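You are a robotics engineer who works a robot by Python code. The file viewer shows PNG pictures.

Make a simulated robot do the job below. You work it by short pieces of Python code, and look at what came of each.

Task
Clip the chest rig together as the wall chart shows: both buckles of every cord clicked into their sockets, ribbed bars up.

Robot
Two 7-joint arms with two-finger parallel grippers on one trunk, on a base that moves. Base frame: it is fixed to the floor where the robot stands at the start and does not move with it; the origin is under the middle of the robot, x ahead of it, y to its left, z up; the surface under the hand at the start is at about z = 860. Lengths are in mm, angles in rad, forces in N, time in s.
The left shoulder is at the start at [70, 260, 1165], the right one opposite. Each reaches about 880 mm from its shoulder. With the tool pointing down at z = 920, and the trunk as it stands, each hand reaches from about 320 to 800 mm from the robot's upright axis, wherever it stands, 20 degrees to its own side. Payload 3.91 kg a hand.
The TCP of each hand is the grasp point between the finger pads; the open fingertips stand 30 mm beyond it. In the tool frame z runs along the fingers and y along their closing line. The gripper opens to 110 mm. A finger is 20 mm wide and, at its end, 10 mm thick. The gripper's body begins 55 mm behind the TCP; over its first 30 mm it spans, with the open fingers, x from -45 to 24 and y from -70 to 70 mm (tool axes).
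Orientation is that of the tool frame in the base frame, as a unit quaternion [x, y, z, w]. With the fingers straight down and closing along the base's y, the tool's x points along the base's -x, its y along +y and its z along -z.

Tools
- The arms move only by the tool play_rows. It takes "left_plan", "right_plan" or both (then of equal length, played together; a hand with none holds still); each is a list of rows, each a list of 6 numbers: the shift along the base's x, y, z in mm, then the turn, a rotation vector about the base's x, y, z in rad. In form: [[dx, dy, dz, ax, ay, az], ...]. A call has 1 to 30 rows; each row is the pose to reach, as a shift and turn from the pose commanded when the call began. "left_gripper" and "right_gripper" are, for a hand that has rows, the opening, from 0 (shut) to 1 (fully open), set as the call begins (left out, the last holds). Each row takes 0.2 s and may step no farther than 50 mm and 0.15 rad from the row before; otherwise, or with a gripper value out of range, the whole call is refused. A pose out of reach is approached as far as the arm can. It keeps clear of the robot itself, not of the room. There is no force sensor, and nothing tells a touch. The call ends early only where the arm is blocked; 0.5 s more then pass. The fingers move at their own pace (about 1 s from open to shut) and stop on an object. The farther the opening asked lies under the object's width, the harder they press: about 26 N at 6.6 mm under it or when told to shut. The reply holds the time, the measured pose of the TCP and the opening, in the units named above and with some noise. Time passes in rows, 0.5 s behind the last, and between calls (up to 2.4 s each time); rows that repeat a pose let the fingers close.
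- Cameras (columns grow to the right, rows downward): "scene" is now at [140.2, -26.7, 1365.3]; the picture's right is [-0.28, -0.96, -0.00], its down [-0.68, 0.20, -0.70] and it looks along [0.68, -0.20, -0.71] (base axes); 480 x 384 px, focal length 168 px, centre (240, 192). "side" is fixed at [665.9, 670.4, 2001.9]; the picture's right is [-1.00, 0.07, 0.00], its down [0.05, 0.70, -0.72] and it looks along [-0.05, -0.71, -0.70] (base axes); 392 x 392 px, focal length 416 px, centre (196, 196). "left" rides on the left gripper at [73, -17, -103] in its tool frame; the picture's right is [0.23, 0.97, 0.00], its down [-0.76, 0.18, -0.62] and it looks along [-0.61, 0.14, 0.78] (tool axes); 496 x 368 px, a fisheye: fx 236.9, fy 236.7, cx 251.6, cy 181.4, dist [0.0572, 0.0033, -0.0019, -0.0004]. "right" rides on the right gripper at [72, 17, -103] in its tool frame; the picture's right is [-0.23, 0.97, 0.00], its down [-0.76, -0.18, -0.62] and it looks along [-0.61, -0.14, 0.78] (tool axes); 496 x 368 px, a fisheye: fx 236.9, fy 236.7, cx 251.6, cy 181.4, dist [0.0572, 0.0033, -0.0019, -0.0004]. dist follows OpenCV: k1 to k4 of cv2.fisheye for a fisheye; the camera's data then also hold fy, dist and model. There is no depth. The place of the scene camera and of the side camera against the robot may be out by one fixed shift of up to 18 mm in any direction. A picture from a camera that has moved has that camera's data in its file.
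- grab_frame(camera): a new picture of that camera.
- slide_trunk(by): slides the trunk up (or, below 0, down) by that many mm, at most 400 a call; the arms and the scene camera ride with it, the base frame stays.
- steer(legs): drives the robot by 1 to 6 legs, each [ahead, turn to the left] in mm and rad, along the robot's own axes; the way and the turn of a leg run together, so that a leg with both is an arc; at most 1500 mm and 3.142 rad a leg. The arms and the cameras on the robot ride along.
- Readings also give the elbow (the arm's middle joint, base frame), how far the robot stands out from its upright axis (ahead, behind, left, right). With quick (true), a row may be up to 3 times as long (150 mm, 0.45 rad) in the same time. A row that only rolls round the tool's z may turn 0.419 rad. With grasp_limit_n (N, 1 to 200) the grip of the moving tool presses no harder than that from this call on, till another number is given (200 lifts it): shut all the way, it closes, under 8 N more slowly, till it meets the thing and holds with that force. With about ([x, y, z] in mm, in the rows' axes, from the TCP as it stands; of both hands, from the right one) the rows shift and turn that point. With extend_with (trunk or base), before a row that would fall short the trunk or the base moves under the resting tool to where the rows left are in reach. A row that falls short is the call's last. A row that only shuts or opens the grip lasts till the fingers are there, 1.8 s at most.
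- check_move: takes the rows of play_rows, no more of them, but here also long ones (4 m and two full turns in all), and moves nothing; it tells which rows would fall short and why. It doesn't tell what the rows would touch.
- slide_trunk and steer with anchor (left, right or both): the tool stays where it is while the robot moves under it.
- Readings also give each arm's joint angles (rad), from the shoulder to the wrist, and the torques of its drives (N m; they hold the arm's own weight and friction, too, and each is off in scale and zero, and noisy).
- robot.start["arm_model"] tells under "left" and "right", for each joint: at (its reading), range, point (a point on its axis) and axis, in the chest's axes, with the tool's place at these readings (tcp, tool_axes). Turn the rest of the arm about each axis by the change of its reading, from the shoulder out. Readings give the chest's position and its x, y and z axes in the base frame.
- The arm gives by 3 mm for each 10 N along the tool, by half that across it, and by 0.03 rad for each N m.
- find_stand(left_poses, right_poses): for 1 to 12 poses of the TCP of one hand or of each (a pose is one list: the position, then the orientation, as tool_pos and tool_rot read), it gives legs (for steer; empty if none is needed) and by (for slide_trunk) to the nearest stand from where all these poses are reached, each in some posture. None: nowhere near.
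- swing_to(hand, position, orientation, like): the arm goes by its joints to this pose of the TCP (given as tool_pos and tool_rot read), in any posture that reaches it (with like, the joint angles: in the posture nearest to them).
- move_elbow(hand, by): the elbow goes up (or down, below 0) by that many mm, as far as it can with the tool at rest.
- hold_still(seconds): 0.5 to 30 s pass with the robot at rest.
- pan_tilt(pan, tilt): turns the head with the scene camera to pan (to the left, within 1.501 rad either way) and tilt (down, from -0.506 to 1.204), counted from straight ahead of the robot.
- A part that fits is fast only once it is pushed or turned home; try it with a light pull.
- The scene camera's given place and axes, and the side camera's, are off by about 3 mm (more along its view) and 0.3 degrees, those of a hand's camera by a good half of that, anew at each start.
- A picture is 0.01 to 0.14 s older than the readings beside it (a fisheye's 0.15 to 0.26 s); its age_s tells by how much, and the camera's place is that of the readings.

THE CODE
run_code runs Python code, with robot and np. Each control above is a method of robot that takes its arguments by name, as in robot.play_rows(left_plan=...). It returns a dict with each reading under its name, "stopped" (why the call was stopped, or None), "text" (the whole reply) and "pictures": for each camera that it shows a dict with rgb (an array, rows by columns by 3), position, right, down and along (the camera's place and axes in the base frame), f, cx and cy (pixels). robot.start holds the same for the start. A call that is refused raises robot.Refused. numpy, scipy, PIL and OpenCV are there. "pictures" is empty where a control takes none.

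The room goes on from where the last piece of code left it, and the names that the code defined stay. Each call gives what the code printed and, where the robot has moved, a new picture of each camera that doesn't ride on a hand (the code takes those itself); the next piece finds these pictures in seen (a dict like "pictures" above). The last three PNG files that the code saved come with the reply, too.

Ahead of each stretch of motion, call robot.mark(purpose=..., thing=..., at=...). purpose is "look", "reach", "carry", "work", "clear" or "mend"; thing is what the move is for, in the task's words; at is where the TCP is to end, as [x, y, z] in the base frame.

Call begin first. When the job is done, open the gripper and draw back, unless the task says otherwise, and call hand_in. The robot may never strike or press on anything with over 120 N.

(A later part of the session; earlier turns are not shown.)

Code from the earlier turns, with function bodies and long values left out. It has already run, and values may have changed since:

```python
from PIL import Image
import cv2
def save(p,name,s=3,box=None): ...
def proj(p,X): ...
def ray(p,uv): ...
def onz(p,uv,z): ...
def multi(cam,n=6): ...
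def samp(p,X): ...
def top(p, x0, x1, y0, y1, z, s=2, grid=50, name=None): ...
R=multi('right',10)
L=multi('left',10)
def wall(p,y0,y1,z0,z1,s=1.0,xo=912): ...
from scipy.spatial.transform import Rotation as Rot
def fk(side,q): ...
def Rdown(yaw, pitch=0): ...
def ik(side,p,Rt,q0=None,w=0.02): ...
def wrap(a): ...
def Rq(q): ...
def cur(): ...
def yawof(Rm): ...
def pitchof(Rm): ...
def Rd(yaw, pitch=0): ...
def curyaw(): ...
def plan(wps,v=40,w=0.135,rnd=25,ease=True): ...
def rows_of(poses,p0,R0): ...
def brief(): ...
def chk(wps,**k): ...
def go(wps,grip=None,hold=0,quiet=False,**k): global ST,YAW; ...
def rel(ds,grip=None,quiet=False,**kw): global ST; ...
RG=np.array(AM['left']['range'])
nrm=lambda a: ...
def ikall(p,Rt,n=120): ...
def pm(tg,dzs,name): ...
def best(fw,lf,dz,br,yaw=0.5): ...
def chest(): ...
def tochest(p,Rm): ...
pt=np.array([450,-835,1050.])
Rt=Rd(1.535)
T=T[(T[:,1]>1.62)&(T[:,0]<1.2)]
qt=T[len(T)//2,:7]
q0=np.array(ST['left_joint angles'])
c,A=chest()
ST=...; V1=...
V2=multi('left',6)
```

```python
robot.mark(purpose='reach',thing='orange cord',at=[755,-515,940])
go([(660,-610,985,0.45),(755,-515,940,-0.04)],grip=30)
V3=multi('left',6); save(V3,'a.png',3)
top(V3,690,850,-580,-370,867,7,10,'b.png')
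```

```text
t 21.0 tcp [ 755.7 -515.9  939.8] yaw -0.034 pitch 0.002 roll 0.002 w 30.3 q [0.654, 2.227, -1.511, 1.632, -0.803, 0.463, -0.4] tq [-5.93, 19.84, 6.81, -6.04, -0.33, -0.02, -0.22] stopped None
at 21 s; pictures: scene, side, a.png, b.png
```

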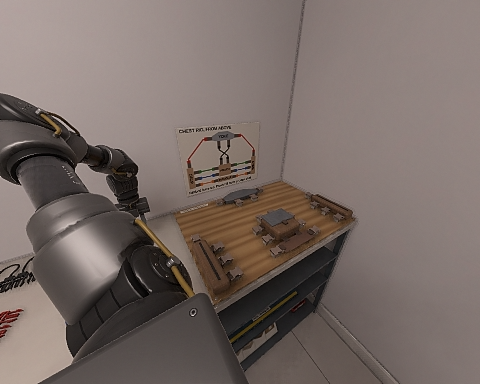

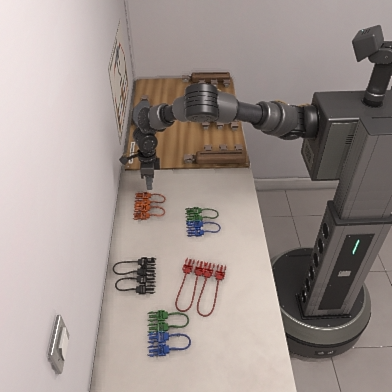

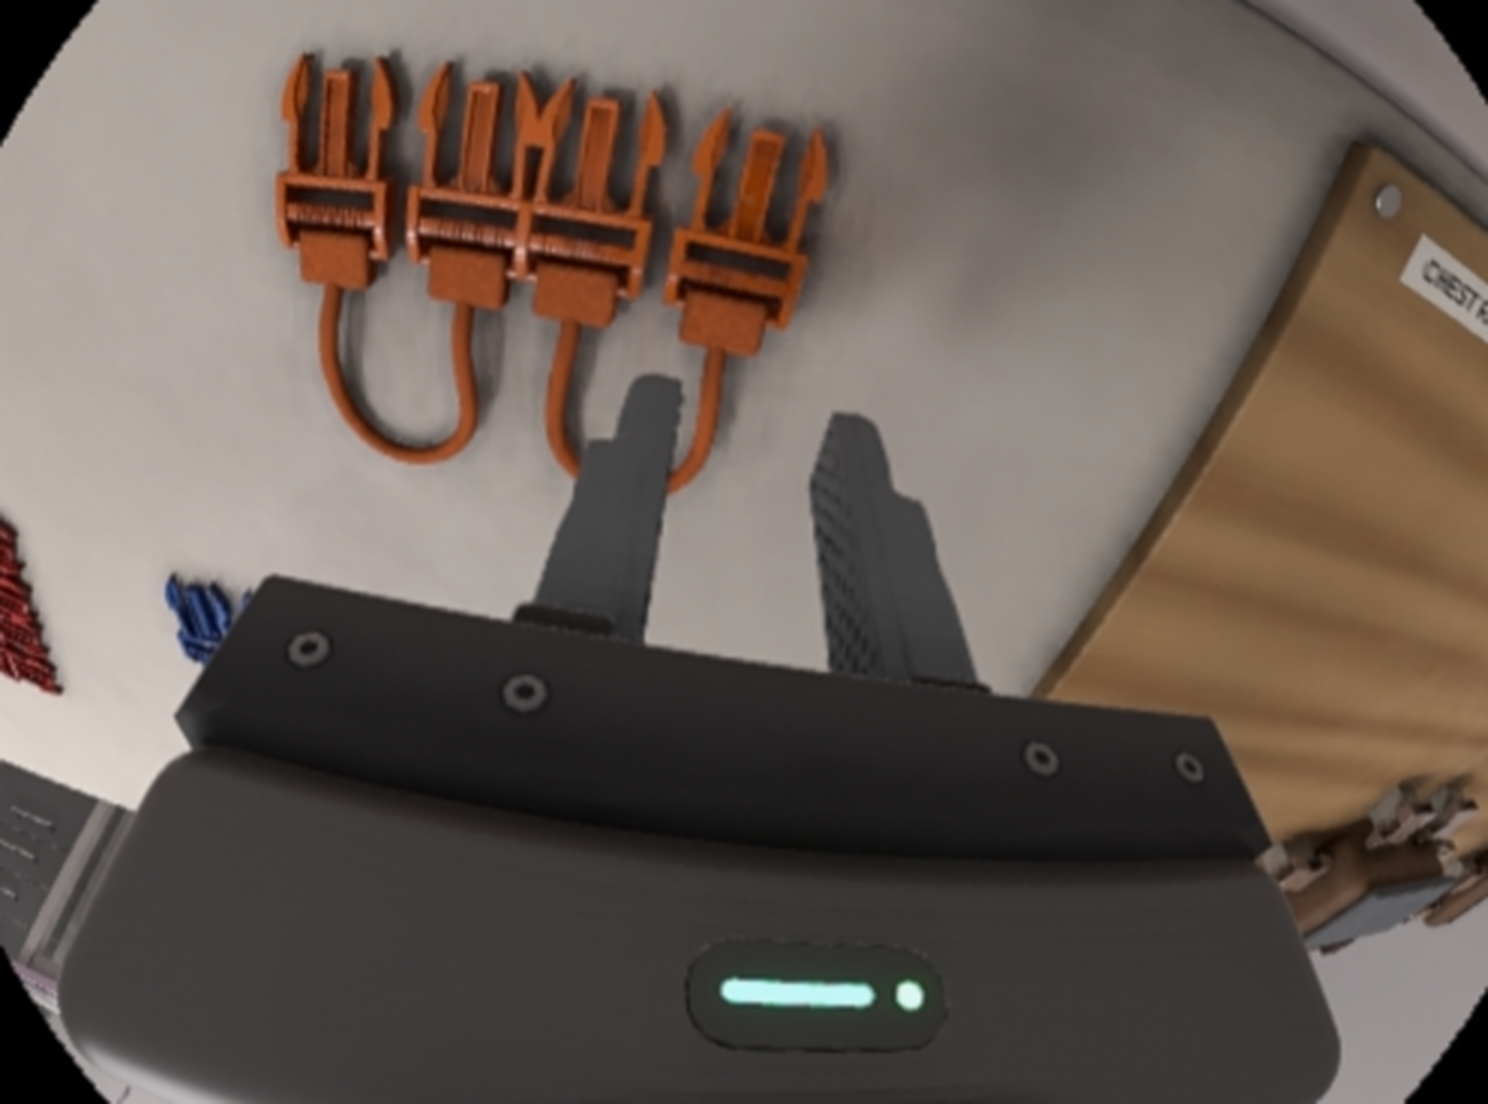

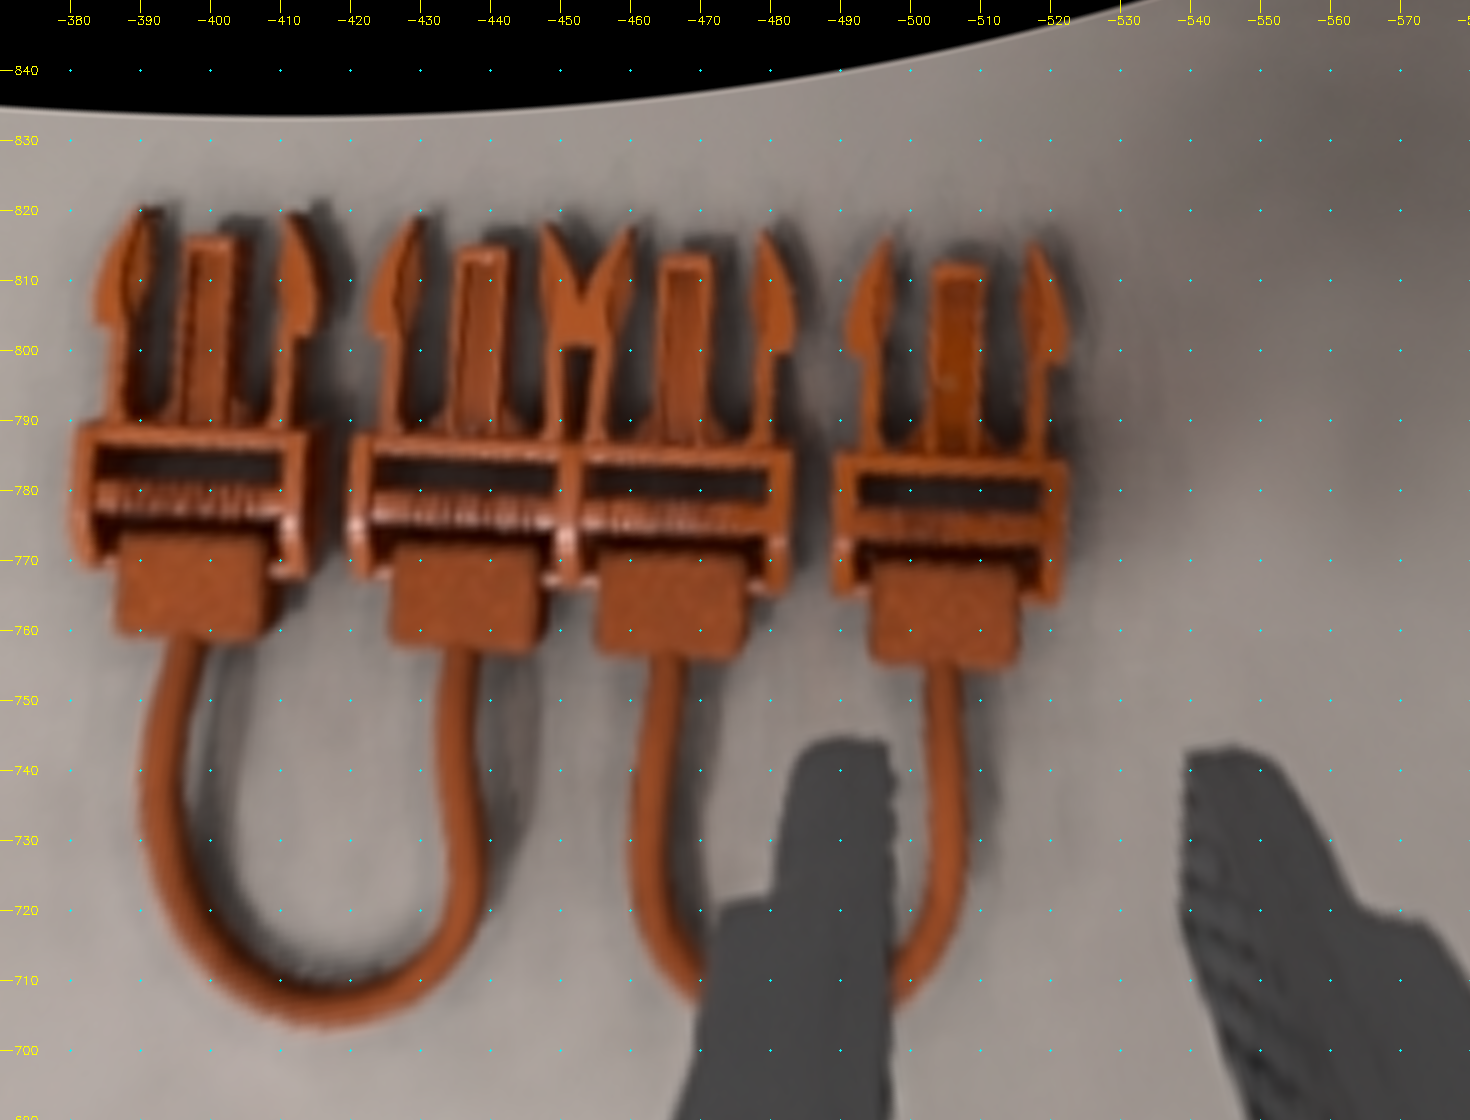

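```python
def grid(x0,x1,y0,y1,z,s):
    xs=np.arange(x1,x0,-1/s); ys=np.arange(y1,y0,-1/s); Y,X=np.meshgrid(ys,xs)
    return np.stack([X,Y,np.full_like(X,z)],-1)
def sampf(p,X):
    uv=proj(p,X).astype(np.float32)
    return cv2.remap(p['rgb'].astype(np.float32),uv[...,0],uv[...,1],cv2.INTER_LINEAR)
def sat(a): return (a.max(-1)-a.min(-1))/(a.max(-1)+10)
def sweep(p,q,box,zs,f=sat):
    for z in zs:
        G=grid(*box,z,2); a=f(sampf(p,G)).astype(np.float32); b=f(sampf(q,G)).astype(np.float32)
        m=cv2.matchTemplate(a,b[16:-16,16:-16],cv2.TM_CCOEFF_NORMED); i,j=np.unravel_index(m.argmax(),m.shape)
        print(z,'ncc %.3f'%m.max(),'dx',-(i-16)/2,'dy',-(j-16)/2,'ncc0 %.3f'%m[16,16])
print('red cord L-R');sweep(L,R,(510,620,-100,45),[854,858,862,866])
print('blue L-R');sweep(L,R,(490,640,-370,-275),[854,858,862,866])
print('orange L-V3');sweep(L,V3,(690,830,-450,-365),[854,858,862,866])
```

```text
red cord L-R
854 ncc 0.903 dx 1.5 dy -8.0 ncc0 0.353
858 ncc 0.981 dx 2.0 dy -6.5 ncc0 0.376
862 ncc 0.982 dx 4.0 dy -1.0 ncc0 0.410
866 ncc 0.981 dx 6.0 dy 4.5 ncc0 0.286
blue L-R
854 ncc 0.522 dx 2.5 dy -8.0 ncc0 0.416
858 ncc 0.586 dx 3.0 dy -7.5 ncc0 0.427
862 ncc 0.589 dx 5.0 dy -3.0 ncc0 0.491
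866 ncc 0.591 dx 7.0 dy 2.0 ncc0 0.496
orange L-V3
854 ncc 0.201 dx 8.0 dy -8.0 ncc0 0.107
858 ncc 0.403 dx 8.0 dy -8.0 ncc0 0.173
862 ncc 0.639 dx 7.5 dy -8.0 ncc0 0.357
866 ncc 0.658 dx 2.5 dy -0.5 ncc0 0.639
at 21 s; pictures: none, as the robot has not moved
```

```python
def tcam(p,pos=None,Rm=None):
    if pos is None: pos,Rm=cur()
    q=dict(p); q['position']=Rm.T@(p['position']-pos)
    for k in ['right','down','along']: q[k]=Rm.T@p[k]
    return q
T3=tcam(V3); print({k:T3[k] for k in ['position','right','down','along']})
def over(p,polys,box,s,name=None,cols=None):
    im=Image.fromarray(np.clip(p['rgb'],0,255).astype(np.uint8)).crop(box); im=np.array(im.resize((int(im.width*s),int(im.height*s)),Image.BICUBIC))
    for i,pl in enumerate(polys):
        uv=(proj(p,np.array(pl,float))+0.5-box[:2])*s-0.5
        cv2.polylines(im,[np.round(uv*16).astype(np.int32)],False,cols[i] if cols else (0,255,0),1,cv2.LINE_AA,4)
    if name: Image.fromarray(im).save(name)
    return im
w=30.3/2
pl=[[(10,s*w,0),(10,s*w,30),(-10,s*w,30),(-10,s*w,0)] for s in (1,-1)]+[[(10,s*w,30),(10,s*(w+10),30),(10,s*(w+10),0)] for s in (1,-1)]
_=over(T3,pl,(170,100,340,230),7,'a.png')
```

```text
{'position': array([  73.02946263,  -18.08381341, -102.68745435]), 'right': array([2.27533538e-01, 9.73830253e-01, 4.76663791e-04]), 'down': array([-0.76056241,  0.17802296, -0.62439914]), 'along': array([-0.6080757 ,  0.14156124,  0.78104489])}
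at 21 s; pictures: a.png
```

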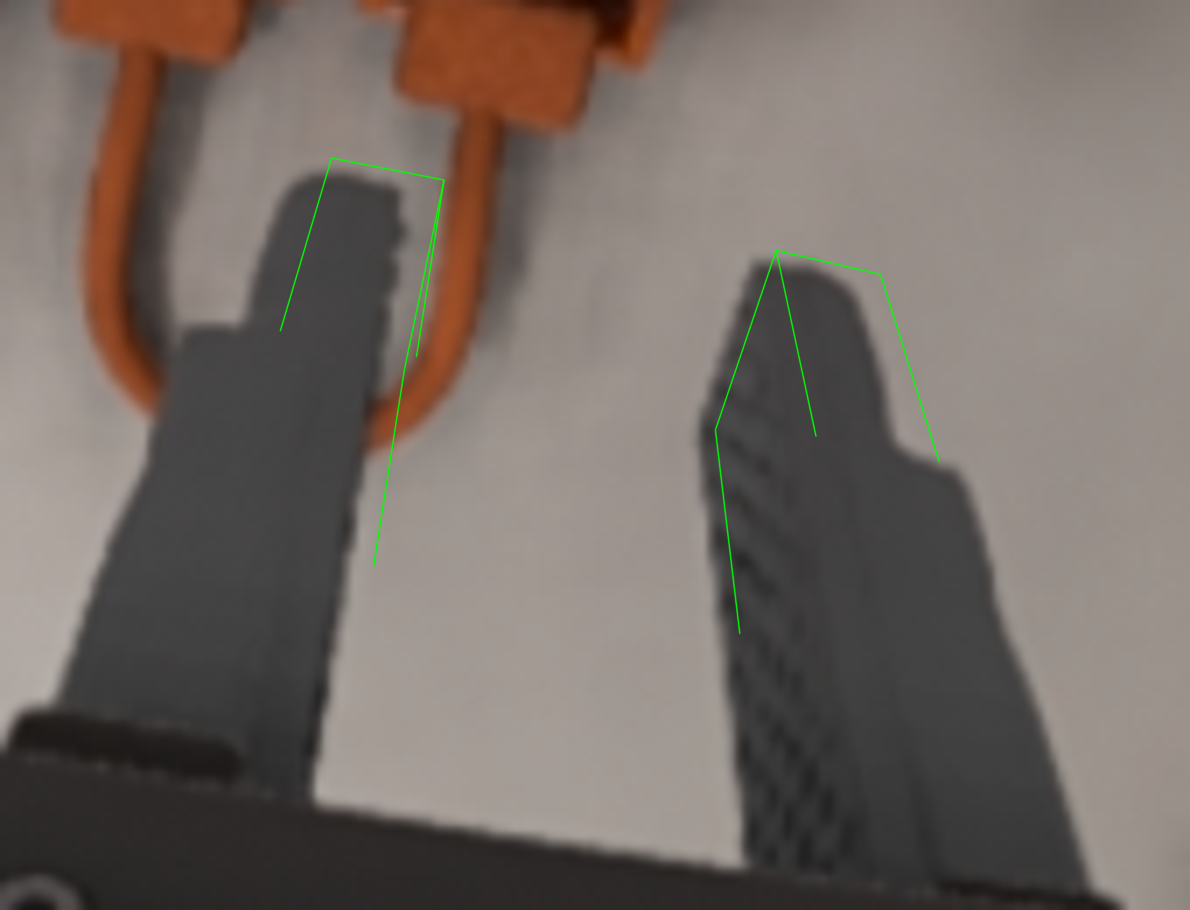

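```python
def showt(p,pos,q):
    t=tcam(p,np.array(pos),Rq(q)); print(t['position'].round(2),t['right'].round(4),t['along'].round(4))
showt(L,[572.6,98.7,1107.3],[0,1,0,-0.001]);showt(V1,[448.8,-843.7,1085.3],[0.719,0.695,-0.001,-0.001]);showt(V3,ST['left_tool_pos'],ST['left_tool_rot'])
for i in range(4):
    p=robot.grab_frame(camera='left')['pictures']['left']; print(p['position'],p['right'],p['along'],p['age_s'])
print(ST['left_tool_pos'],ST['left_tool_rot'],type(ST['left_tool_rot']))
c,A=chest(); p,Rm,_=fk('left',ST['left_joint angles']); print(c+A@p)
print(ST['text'])
```

```text
[  73.31  -16.3  -103.15] [ 2.280e-01  9.736e-01 -2.000e-04] [-0.6076  0.1425  0.7815]
[  71.99  -16.34 -102.76] [ 0.226   0.9741 -0.0021] [-0.6064  0.1423  0.7824]
[  73.03  -18.08 -102.69] [2.275e-01 9.738e-01 5.000e-04] [-0.6081  0.1416  0.781 ]
[ 829.1 -500.1 1042.6] [ 0.1943 -0.981   0.0019] [-0.611  -0.1224 -0.782 ] 0.163
[ 829.1 -500.1 1042.6] [ 0.1943 -0.981   0.0019] [-0.611  -0.1224 -0.782 ] 0.163
[ 829.1 -500.1 1042.6] [ 0.1943 -0.981   0.0019] [-0.611  -0.1224 -0.782 ] 0.163
[ 829.1 -500.1 1042.6] [ 0.1943 -0.981   0.0019] [-0.611  -0.1224 -0.782 ] 0.163
[755.7, -515.9, 939.8] [1.0, -0.017, 0.001, 0.001] <class 'list'>
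[ 756.7104657  -514.19930162  940.13041156]
clock: 21.0
left_tool_pos: [755.7, -515.9, 939.8]
left_tool_rot: [1.0, -0.017, 0.001, 0.001]
left_grip_width: 30.3
left_joint angles: [0.654, 2.227, -1.511, 1.632, -0.803, 0.463, -0.4]
left_joint torques: [-5.93, 19.84, 6.81, -6.04, -0.33, -0.02, -0.22]
left_elbow: [568.6, -405.4, 1330.4]
right_tool_pos: [-371.4, -881.3, 1048.5]
right_tool_rot: [0.715, 0.699, -0.001, 0.0]
right_grip_width: 110.0
right_joint angles: [2.257, 0.883, -2.005, 2.105, -1.459, 0.419, 2.723]
right_joint torques: [14.9, -8.68, 7.73, -2.67, -0.14, -0.11, -0.22]
right_elbow: [-549.7, -720.8, 1320.9]
left joints allow a turn about the tool's z of: [2.967, -3.665]
trunk travel left (down, up): [-675.0, 265.0]
robot x, y, heading: [-9.8, -447.2, -1.587]
stands out: [490.0, 284.0, 867.0, 611.0]
chest position: [-9.0, -448.5, 1164.6]
chest axes: [[-0.0201, -0.9998, 0.0], [0.9998, -0.0201, -0.0001], [0.0001, 0.0, 1.0]]
head pan, tilt: [1.0, 0.501]
at 21 s; pictures: none, as the robot has not moved
```

```python
MP=np.array([72.8,-16.9,-102.9])
_r=nrm(np.array([0.2272,0.9738,0.0])); _a=np.array([-0.6074,0.1421,0.7816]); _a=nrm(_a-(_a@_r)*_r); MR=np.stack([_r,np.cross(_a,_r),_a],1)
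DEL=np.array([0,1.4,0.]); DROT=np.zeros(3)
def toolpose(p):
    A=np.stack([p['right0'],p['down0'],p['along0']],1); U,_,Vt=np.linalg.svd(A@MR.T); Rm=U@Vt
    return p['pos0']-Rm@MP,Rm
def fix(p):
    if 'pos0' not in p:
        p['pos0']=p['position'].copy()
        for k in ['right','down','along']: p[k+'0']=p[k].copy()
    t,Rm=toolpose(p); p['tcp']=t;p['R']=Rm
    p['position']=t+Rm@(MP+DEL); A=Rm@Rot.from_rotvec(DROT).as_matrix()@MR
    p['right'],p['down'],p['along']=A[:,0],A[:,1],A[:,2]
    return p
for p in (L,V1,V2,V3): fix(p)
def cur():
    p=fix(dict(robot.grab_frame(camera='left')['pictures']['left'])); return p['tcp'],p['R']
def brief():
    p,Rm=cur(); print('t',ST['clock'],'tcp',p.round(1),'rd',ST['left_tool_pos'],'yaw %.3f pitch %.3f roll %.3f'%(curyaw(),pitchof(Rm),Rm[2,1]),'w',ST['left_grip_width'],'q',np.round(ST['left_joint angles'],2),'stopped',ST['stopped'])
VS=[L,V1,V2,V3]
def snap(n=5):
    p=fix(multi('left',n)); p['w']=ST['left_grip_width']; VS.append(p); return p
robot.mark(purpose='reach',thing='orange cord buckle',at=[754,-506,892])
go([(753.9,-505.6,905,-0.043)],v=25)
V4=snap(); print(len(VS)-1)
save(V4,'a.png',4,(90,0,370,230))
top(V4,725,830,-545,-430,869,8,10,'b.png')
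```

```text
t 22.0 tcp [ 751.8 -505.   906. ] rd [753.1, -506.3, 905.6] yaw -0.042 pitch 0.003 roll -0.001 w 30.3 q [ 0.71  2.18 -1.62  1.63 -0.74  0.41 -0.4 ] stopped None
4
at 22 s; pictures: scene, side, a.png, b.png
```

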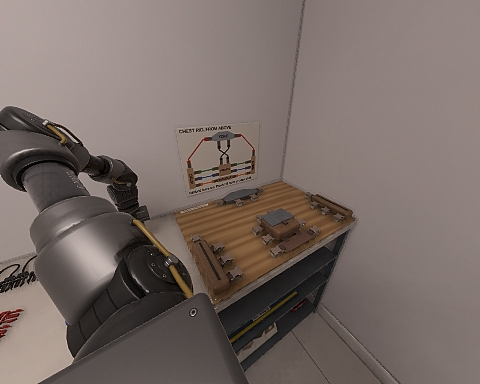

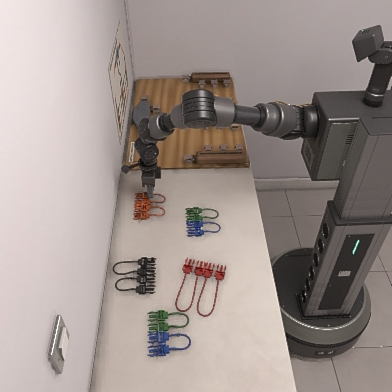

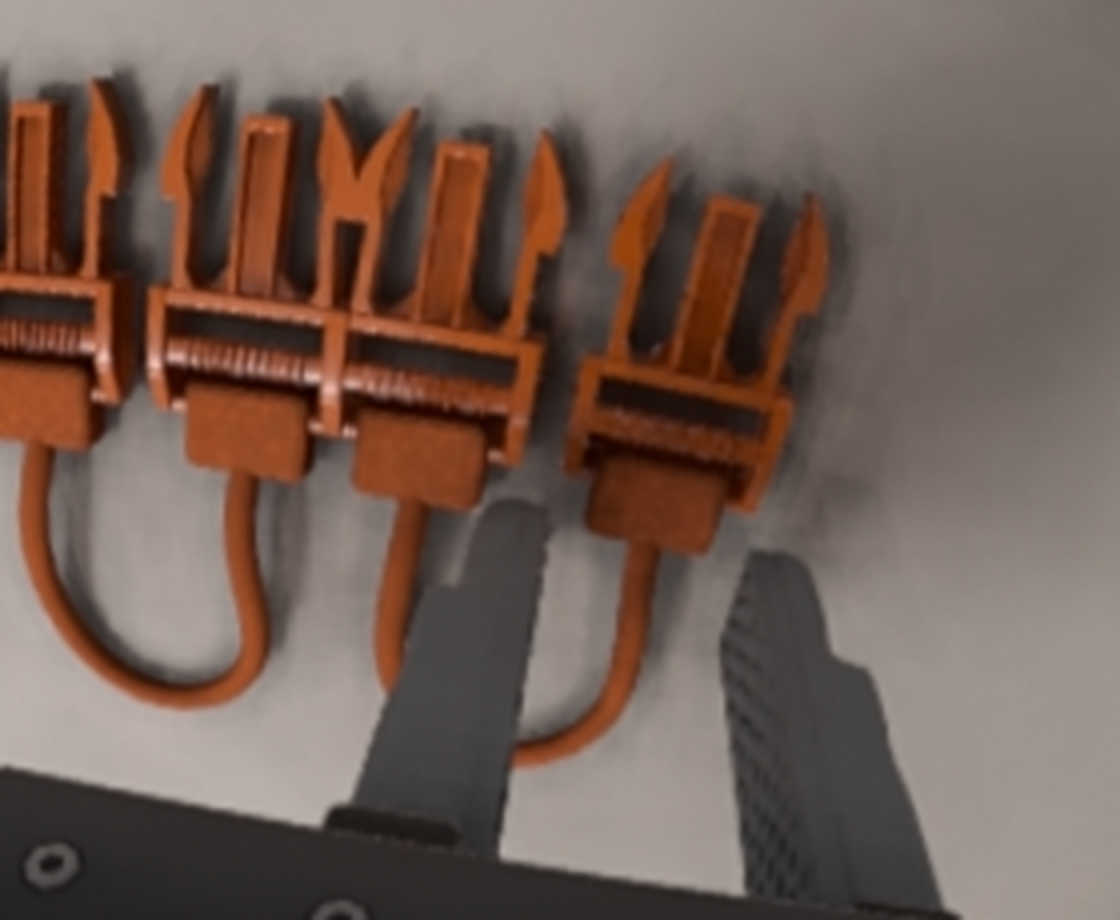

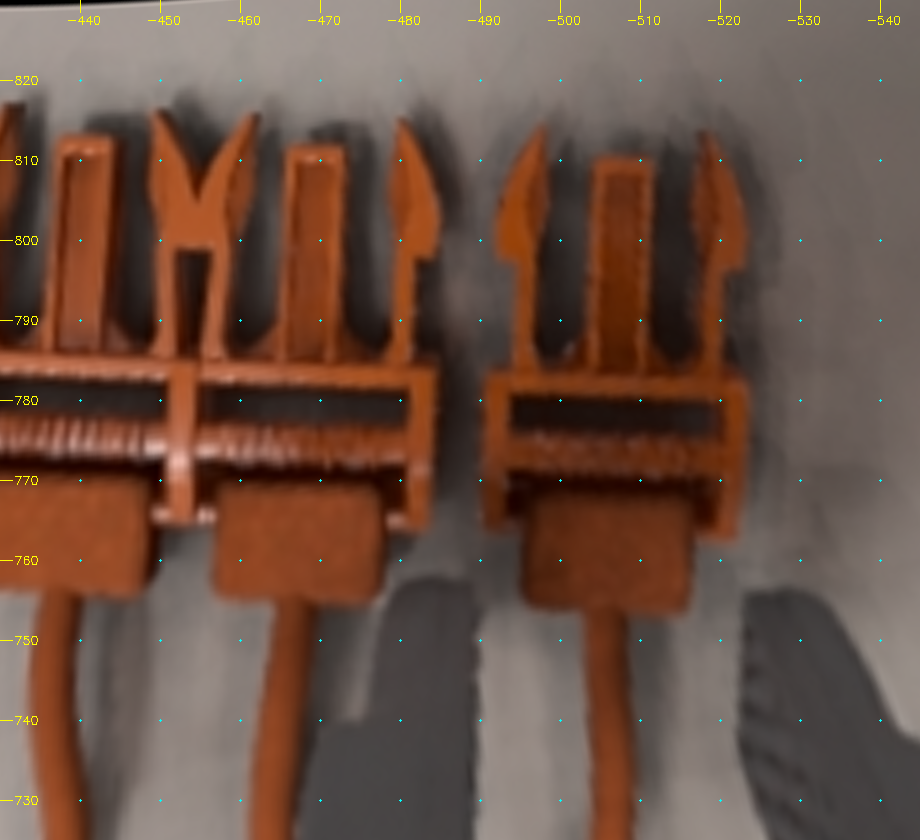

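```python
def toolpose_cam(p):
    A=np.stack([p['right0'],p['down0'],p['along0']],1); U,_,Vt=np.linalg.svd(A@MR.T); Rm=U@Vt
    return p['pos0']-Rm@MP,Rm
WC=0.25
def toolpose(p):
    t,Rm=toolpose_cam(p)
    if 'rd' in p:
        Rr=Rq(p['rd'][1]); U,_,Vt=np.linalg.svd(Rm+Rr); return WC*t+(1-WC)*np.array(p['rd'][0]),U@Vt
    return t,Rm
L['rd']=([572.6,98.7,1107.3],[0,1,0,-0.001]);V1['rd']=([448.8,-843.7,1085.3],[0.719,0.695,-0.001,-0.001]);V3['rd']=([755.7,-515.9,939.8],[1.0,-0.017,0.001,0.001]);V4['rd']=(ST['left_tool_pos'],ST['left_tool_rot'])
V2['rd']=([490.5,-772.,999.],Rot.from_matrix(Rd(1.293,-0.002)).as_quat())
for p in VS: fix(p)
def cur():
    p=dict(robot.grab_frame(camera='left')['pictures']['left']); p['rd']=(ST['left_tool_pos'],ST['left_tool_rot']); fix(p); return p['tcp'],p['R']
def snap(n=5):
    p=multi('left',n); p['rd']=(ST['left_tool_pos'],ST['left_tool_rot']); fix(p); p['w']=ST['left_grip_width']; p['q']=ST['left_joint angles'];p['tq']=ST['left_joint torques']; VS.append(p); return p
def brief():
    p,Rm=cur(); print('t',ST['clock'],'tcp',p.round(1),'yaw %.3f pitch %.3f roll %.3f'%(curyaw(),pitchof(Rm),Rm[2,1]),'w',ST['left_grip_width'],'q',np.round(ST['left_joint angles'],2),'tq',np.round(ST['left_joint torques'],1),ST['stopped'] or '')
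rel([(0,-0.3,-8),(0,-0.5,-13),(0,-0.5,-14)])
V5=snap()
rel([(0,0,0)],grip=0)
V6=snap()
Image.fromarray(np.hstack([over(V5,[],(150,0,330,190),4),over(V6,[],(150,0,330,190),4)])).save('a.png')
```

```text
t 22.8 tcp [ 752.8 -505.   891.5] yaw -0.041 pitch 0.000 roll 0.000 w 30.3 q [ 0.73  2.16 -1.65  1.62 -0.72  0.39 -0.4 ] tq [-6.  18.8  5.7 -5.8 -0.2  0.  -0.4] 
t 23.6 tcp [ 752.9 -505.1  891.3] yaw -0.041 pitch 0.000 roll 0.000 w 20.8 q [ 0.73  2.16 -1.65  1.62 -0.72  0.39 -0.4 ] tq [-6.2 18.9  5.9 -5.6 -0.3  0.2 -0.3]
at 24 s; pictures: scene, side, a.png
```

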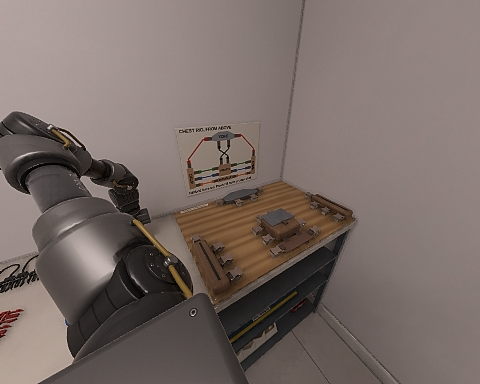

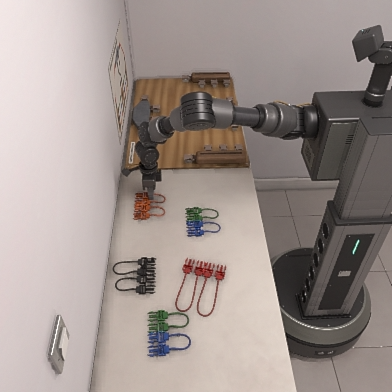

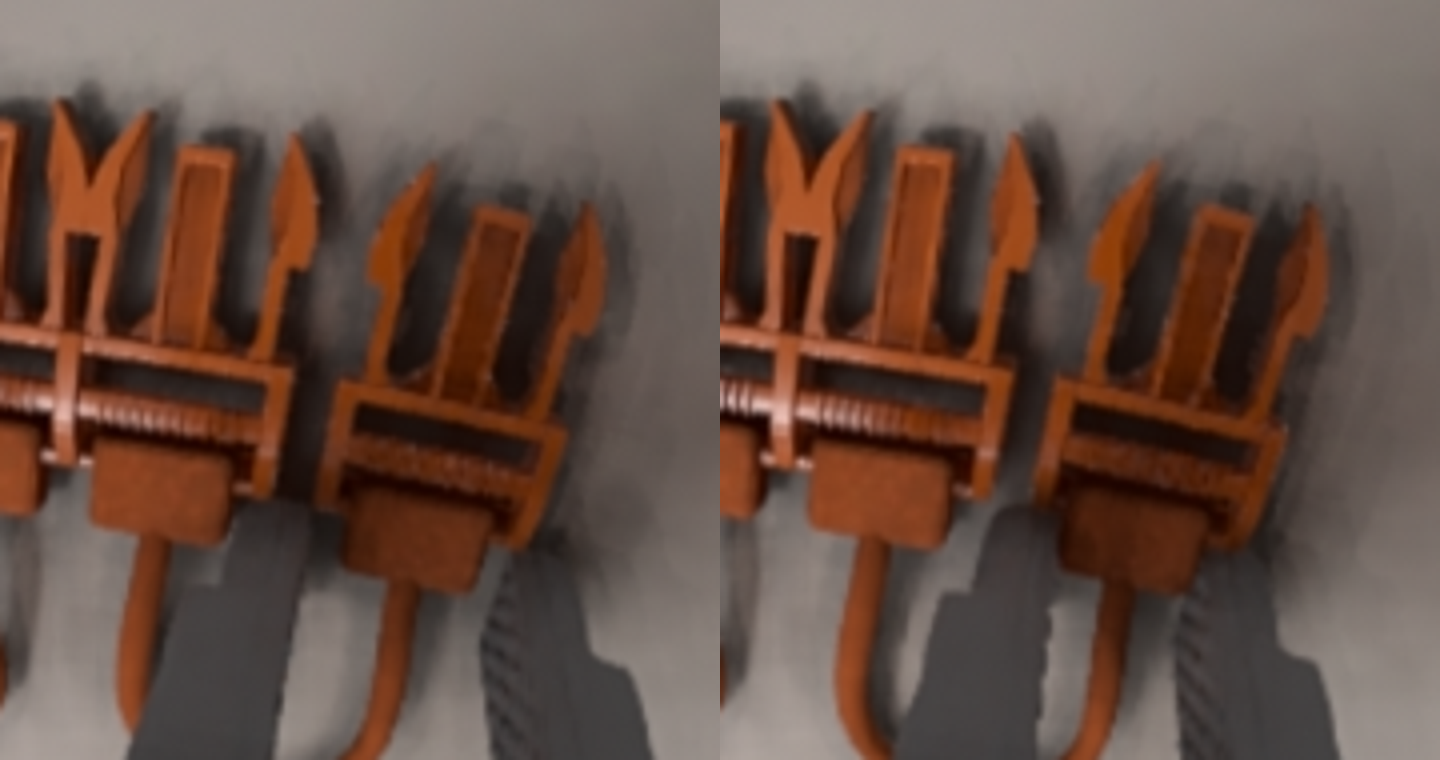

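```python
def frame_view(p,o,Rm,xr,yr,s,z=0,gridstep=5):
    # plane view in a frame (origin o, axes Rm: x fwd, y left, z up); up=+x, right=-y
    G=grid(xr[0],xr[1],yr[0],yr[1],z,s); im=np.ascontiguousarray(samp(p,G@Rm.T+o))
    if gridstep:
        for x in np.arange(np.ceil(xr[0]/gridstep)*gridstep,xr[1],gridstep):
            v=int(round((xr[1]-x)*s)); cv2.putText(im,str(int(x)),(0,v+4),0,0.35,(255,255,0),1)
            for y in np.arange(np.ceil(yr[0]/gridstep)*gridstep,yr[1],gridstep): cv2.circle(im,(int(round((yr[1]-y)*s)),v),1,(0,255,255),-1)
        for y in np.arange(np.ceil(yr[0]/gridstep)*gridstep,yr[1],gridstep): cv2.putText(im,str(int(y)),(int(round((yr[1]-y)*s))-8,10),0,0.35,(255,255,0),1)
    return im
Rz=lambda a:Rot.from_rotvec([0,0,a]).as_matrix()
im=frame_view(V6,np.array([784.7,-507,869.]),Rz(-0.043),(-40,38),(-24,64),14); Image.fromarray(im).save('a.png')
```

```text
at 24 s; pictures: a.png
```

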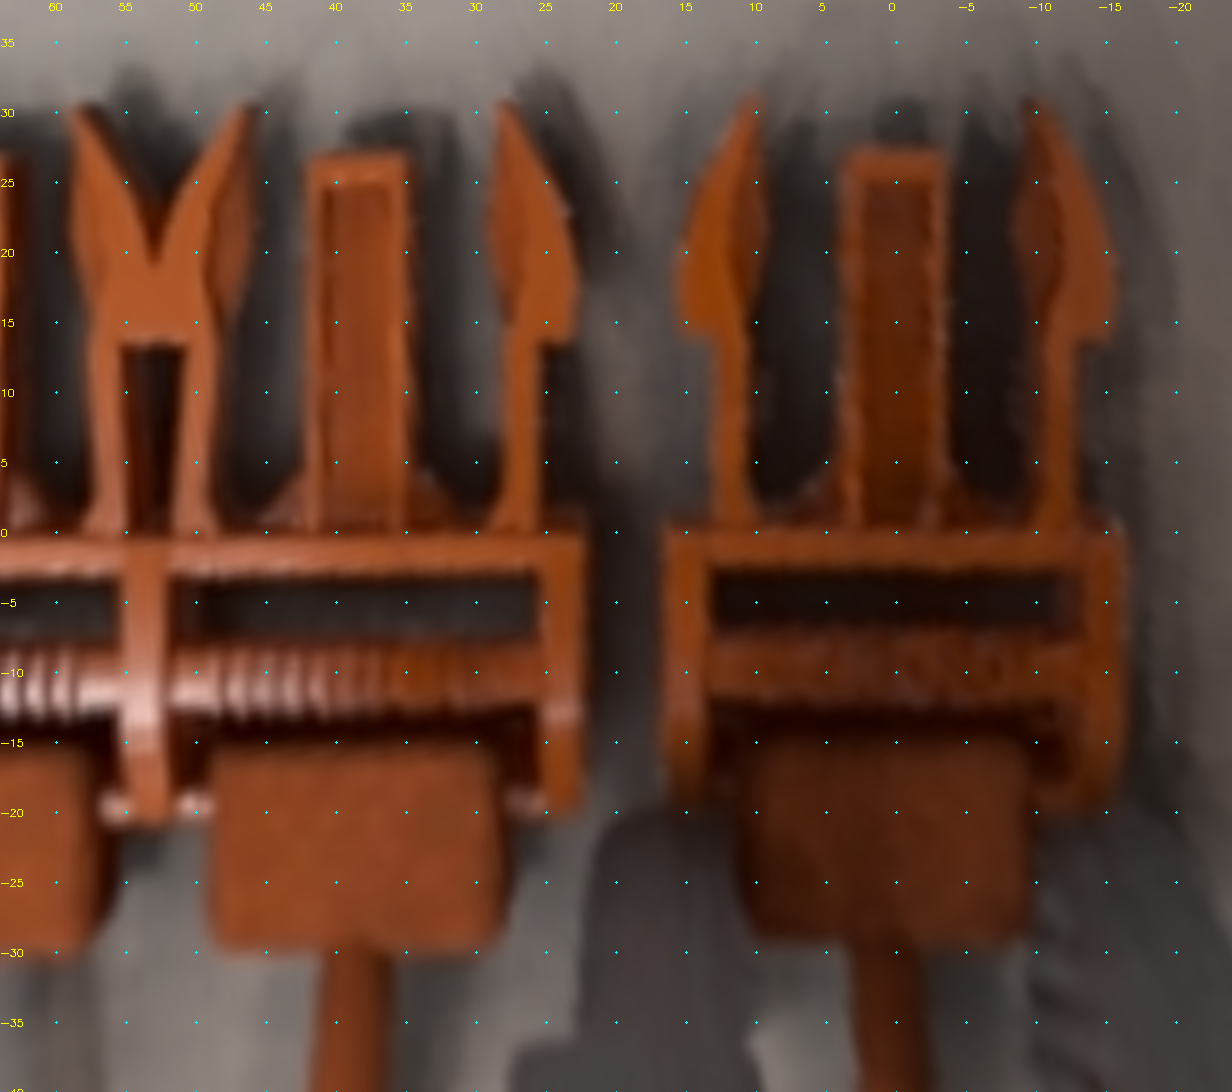

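```python
robot.mark(purpose='carry',thing='orange cord',at=[495,-825,1095])
wp=[(750,-512,930,-0.043),(715,-535,1095,-0.3),(495,-825,1095,-2.3)]
chk(wp)
go(wp[:2],v=30,rnd=30)
V7=snap(); S3=multi('side',4); C4=multi('scene',4)
u,v=proj(C4,[700,-535,980]); u2,v2=proj(S3,[700,-535,980])
Image.fromarray(np.hstack([over(V7,[],(150,0,330,200),3),over(C4,[],(int(u)-30,int(v)-37,int(u)+30,int(v)+38),8),over(S3,[],(int(u2)-30,int(v2)-37,int(u2)+30,int(v2)+38),8)])).save('a.png')
```

```text
every row is in reach
t 25.9 tcp [ 716.4 -535.4 1096. ] yaw -0.305 pitch 0.002 roll -0.003 w 20.8 q [ 0.43  2.52 -1.22  1.74 -0.88  0.73 -0.61] tq [-5.1 18.9  6.3 -7.8 -0.4  0.2 -0.3]
at 28 s; pictures: scene, side, a.png
```

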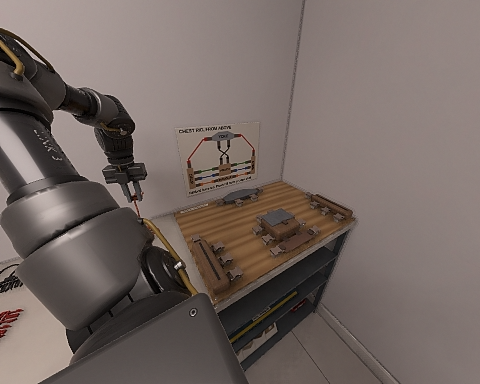

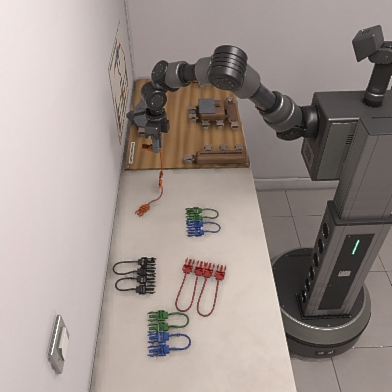

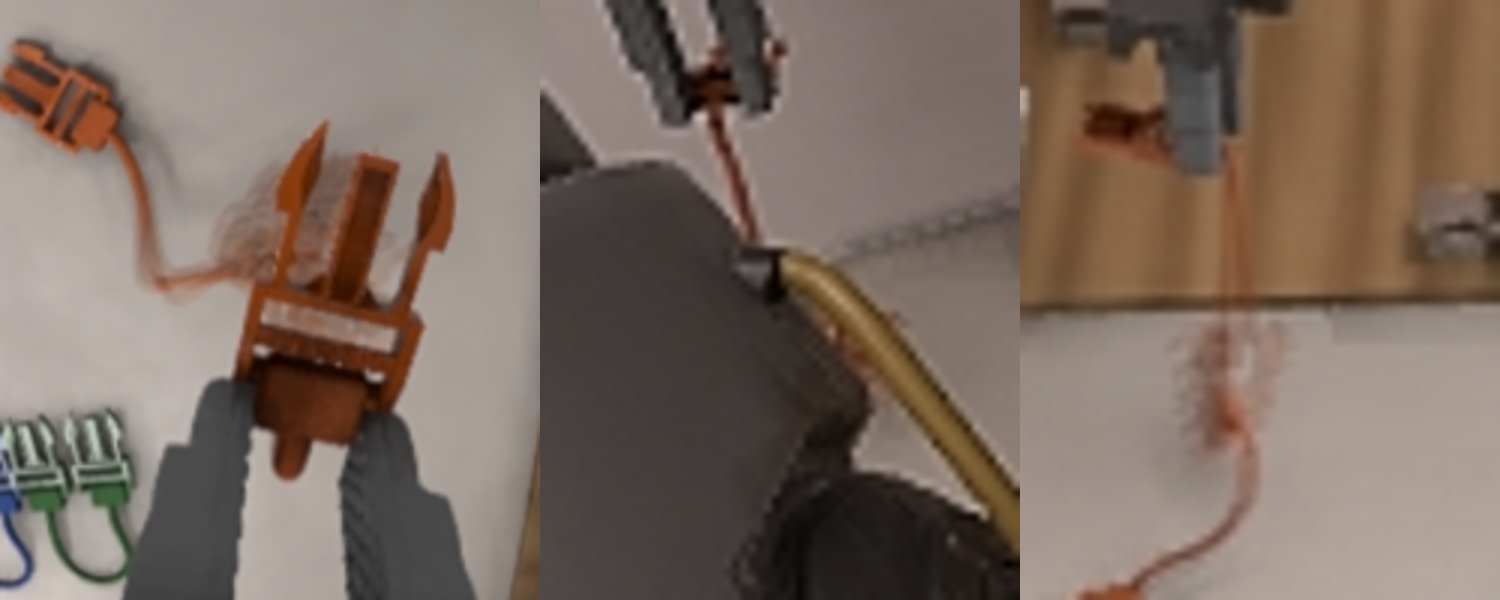

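```python
V8=snap(1); S3=multi('side',1); C4=multi('scene',1)
save(V8,'a.png',3,(60,0,400,260)); save(S3,'b.png',9,(120,125,220,245))
```

```text
at 31 s; pictures: a.png, b.png
```

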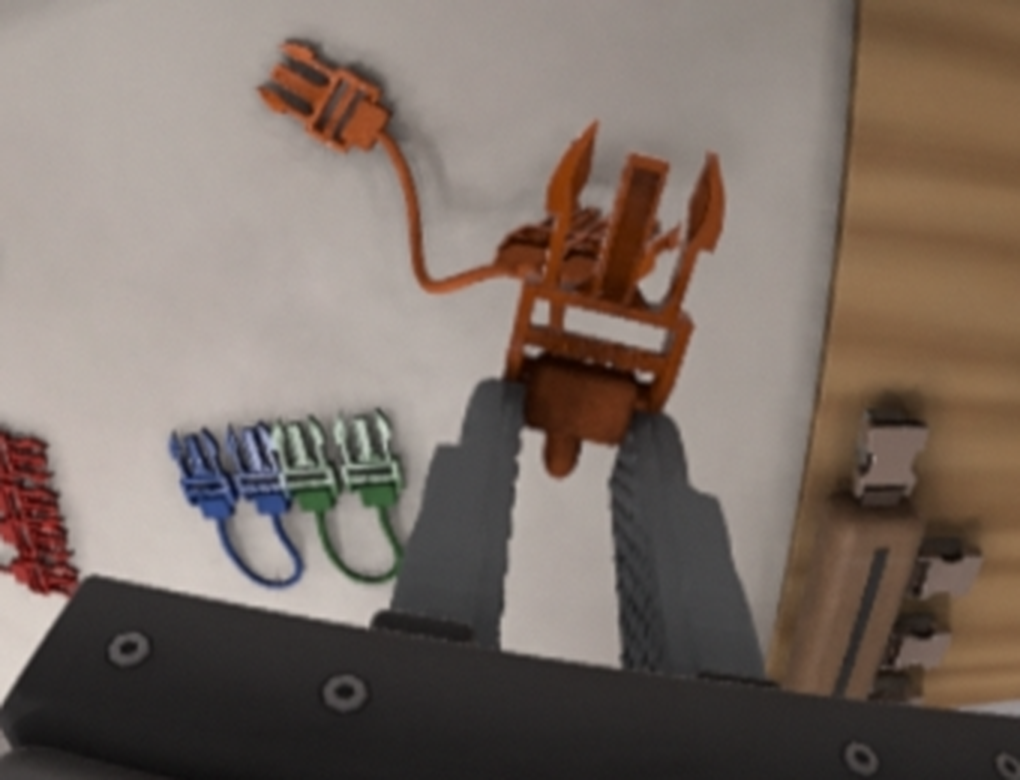

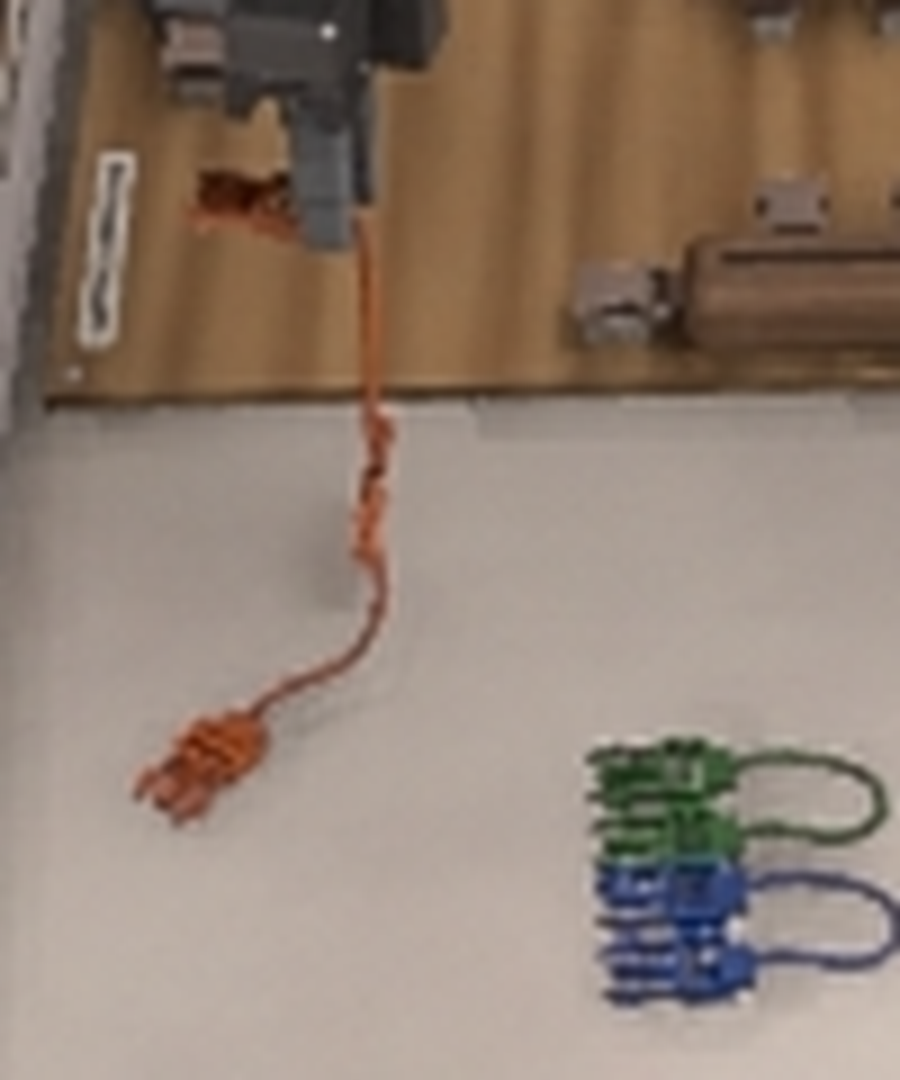

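```python
V8=snap(1); C4=multi('scene',1); RR=multi('right',1)
u,v=proj(C4,[700,-535,960])
Image.fromarray(np.hstack([over(V8,[],(215,50,305,125),9),over(C4,[],(int(u)-25,int(v)-37,int(u)+25,int(v)+38),9)])).save('a.png')
print(proj(RR,[700,-535,960]))
```

```text
[652.63175261 -40.8719335 ]
at 31 s; pictures: a.png
```

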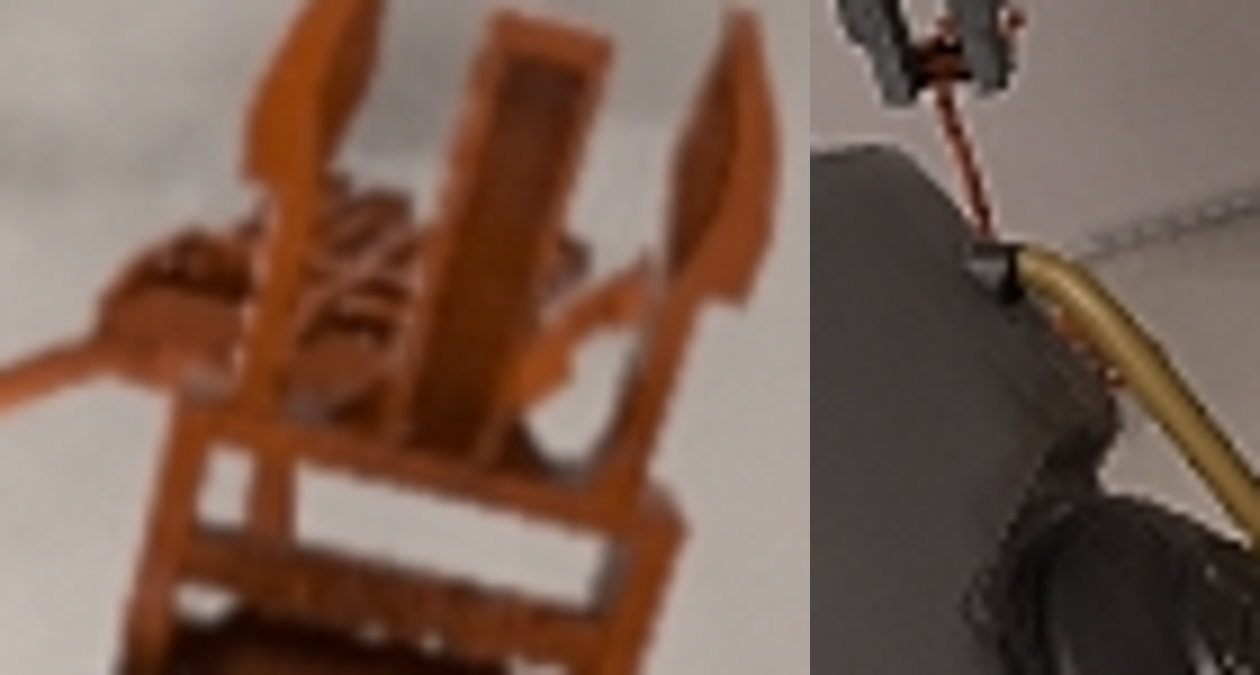

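```python
robot.mark(purpose='mend',thing='orange cords caught on each other',at=[715,-600,945])
go([(716,-560,1030,-0.4),(715,-600,945,-0.5)],v=22)
V9=snap(1); save(V9,'a.png',3,(0,0,400,260)); top(V9,640,840,-620,-360,867,5,20,'b.png')
```

```text
t 33.6 tcp [ 714.9 -600.3  944.9] yaw -0.501 pitch 0.000 roll -0.002 w 20.8 q [ 0.44  2.2  -1.25  1.79 -0.77  0.4  -0.6 ] tq [-2.  21.7  5.9 -5.7 -0.2  0.2 -0.2]
at 34 s; pictures: scene, side, a.png, b.png
```

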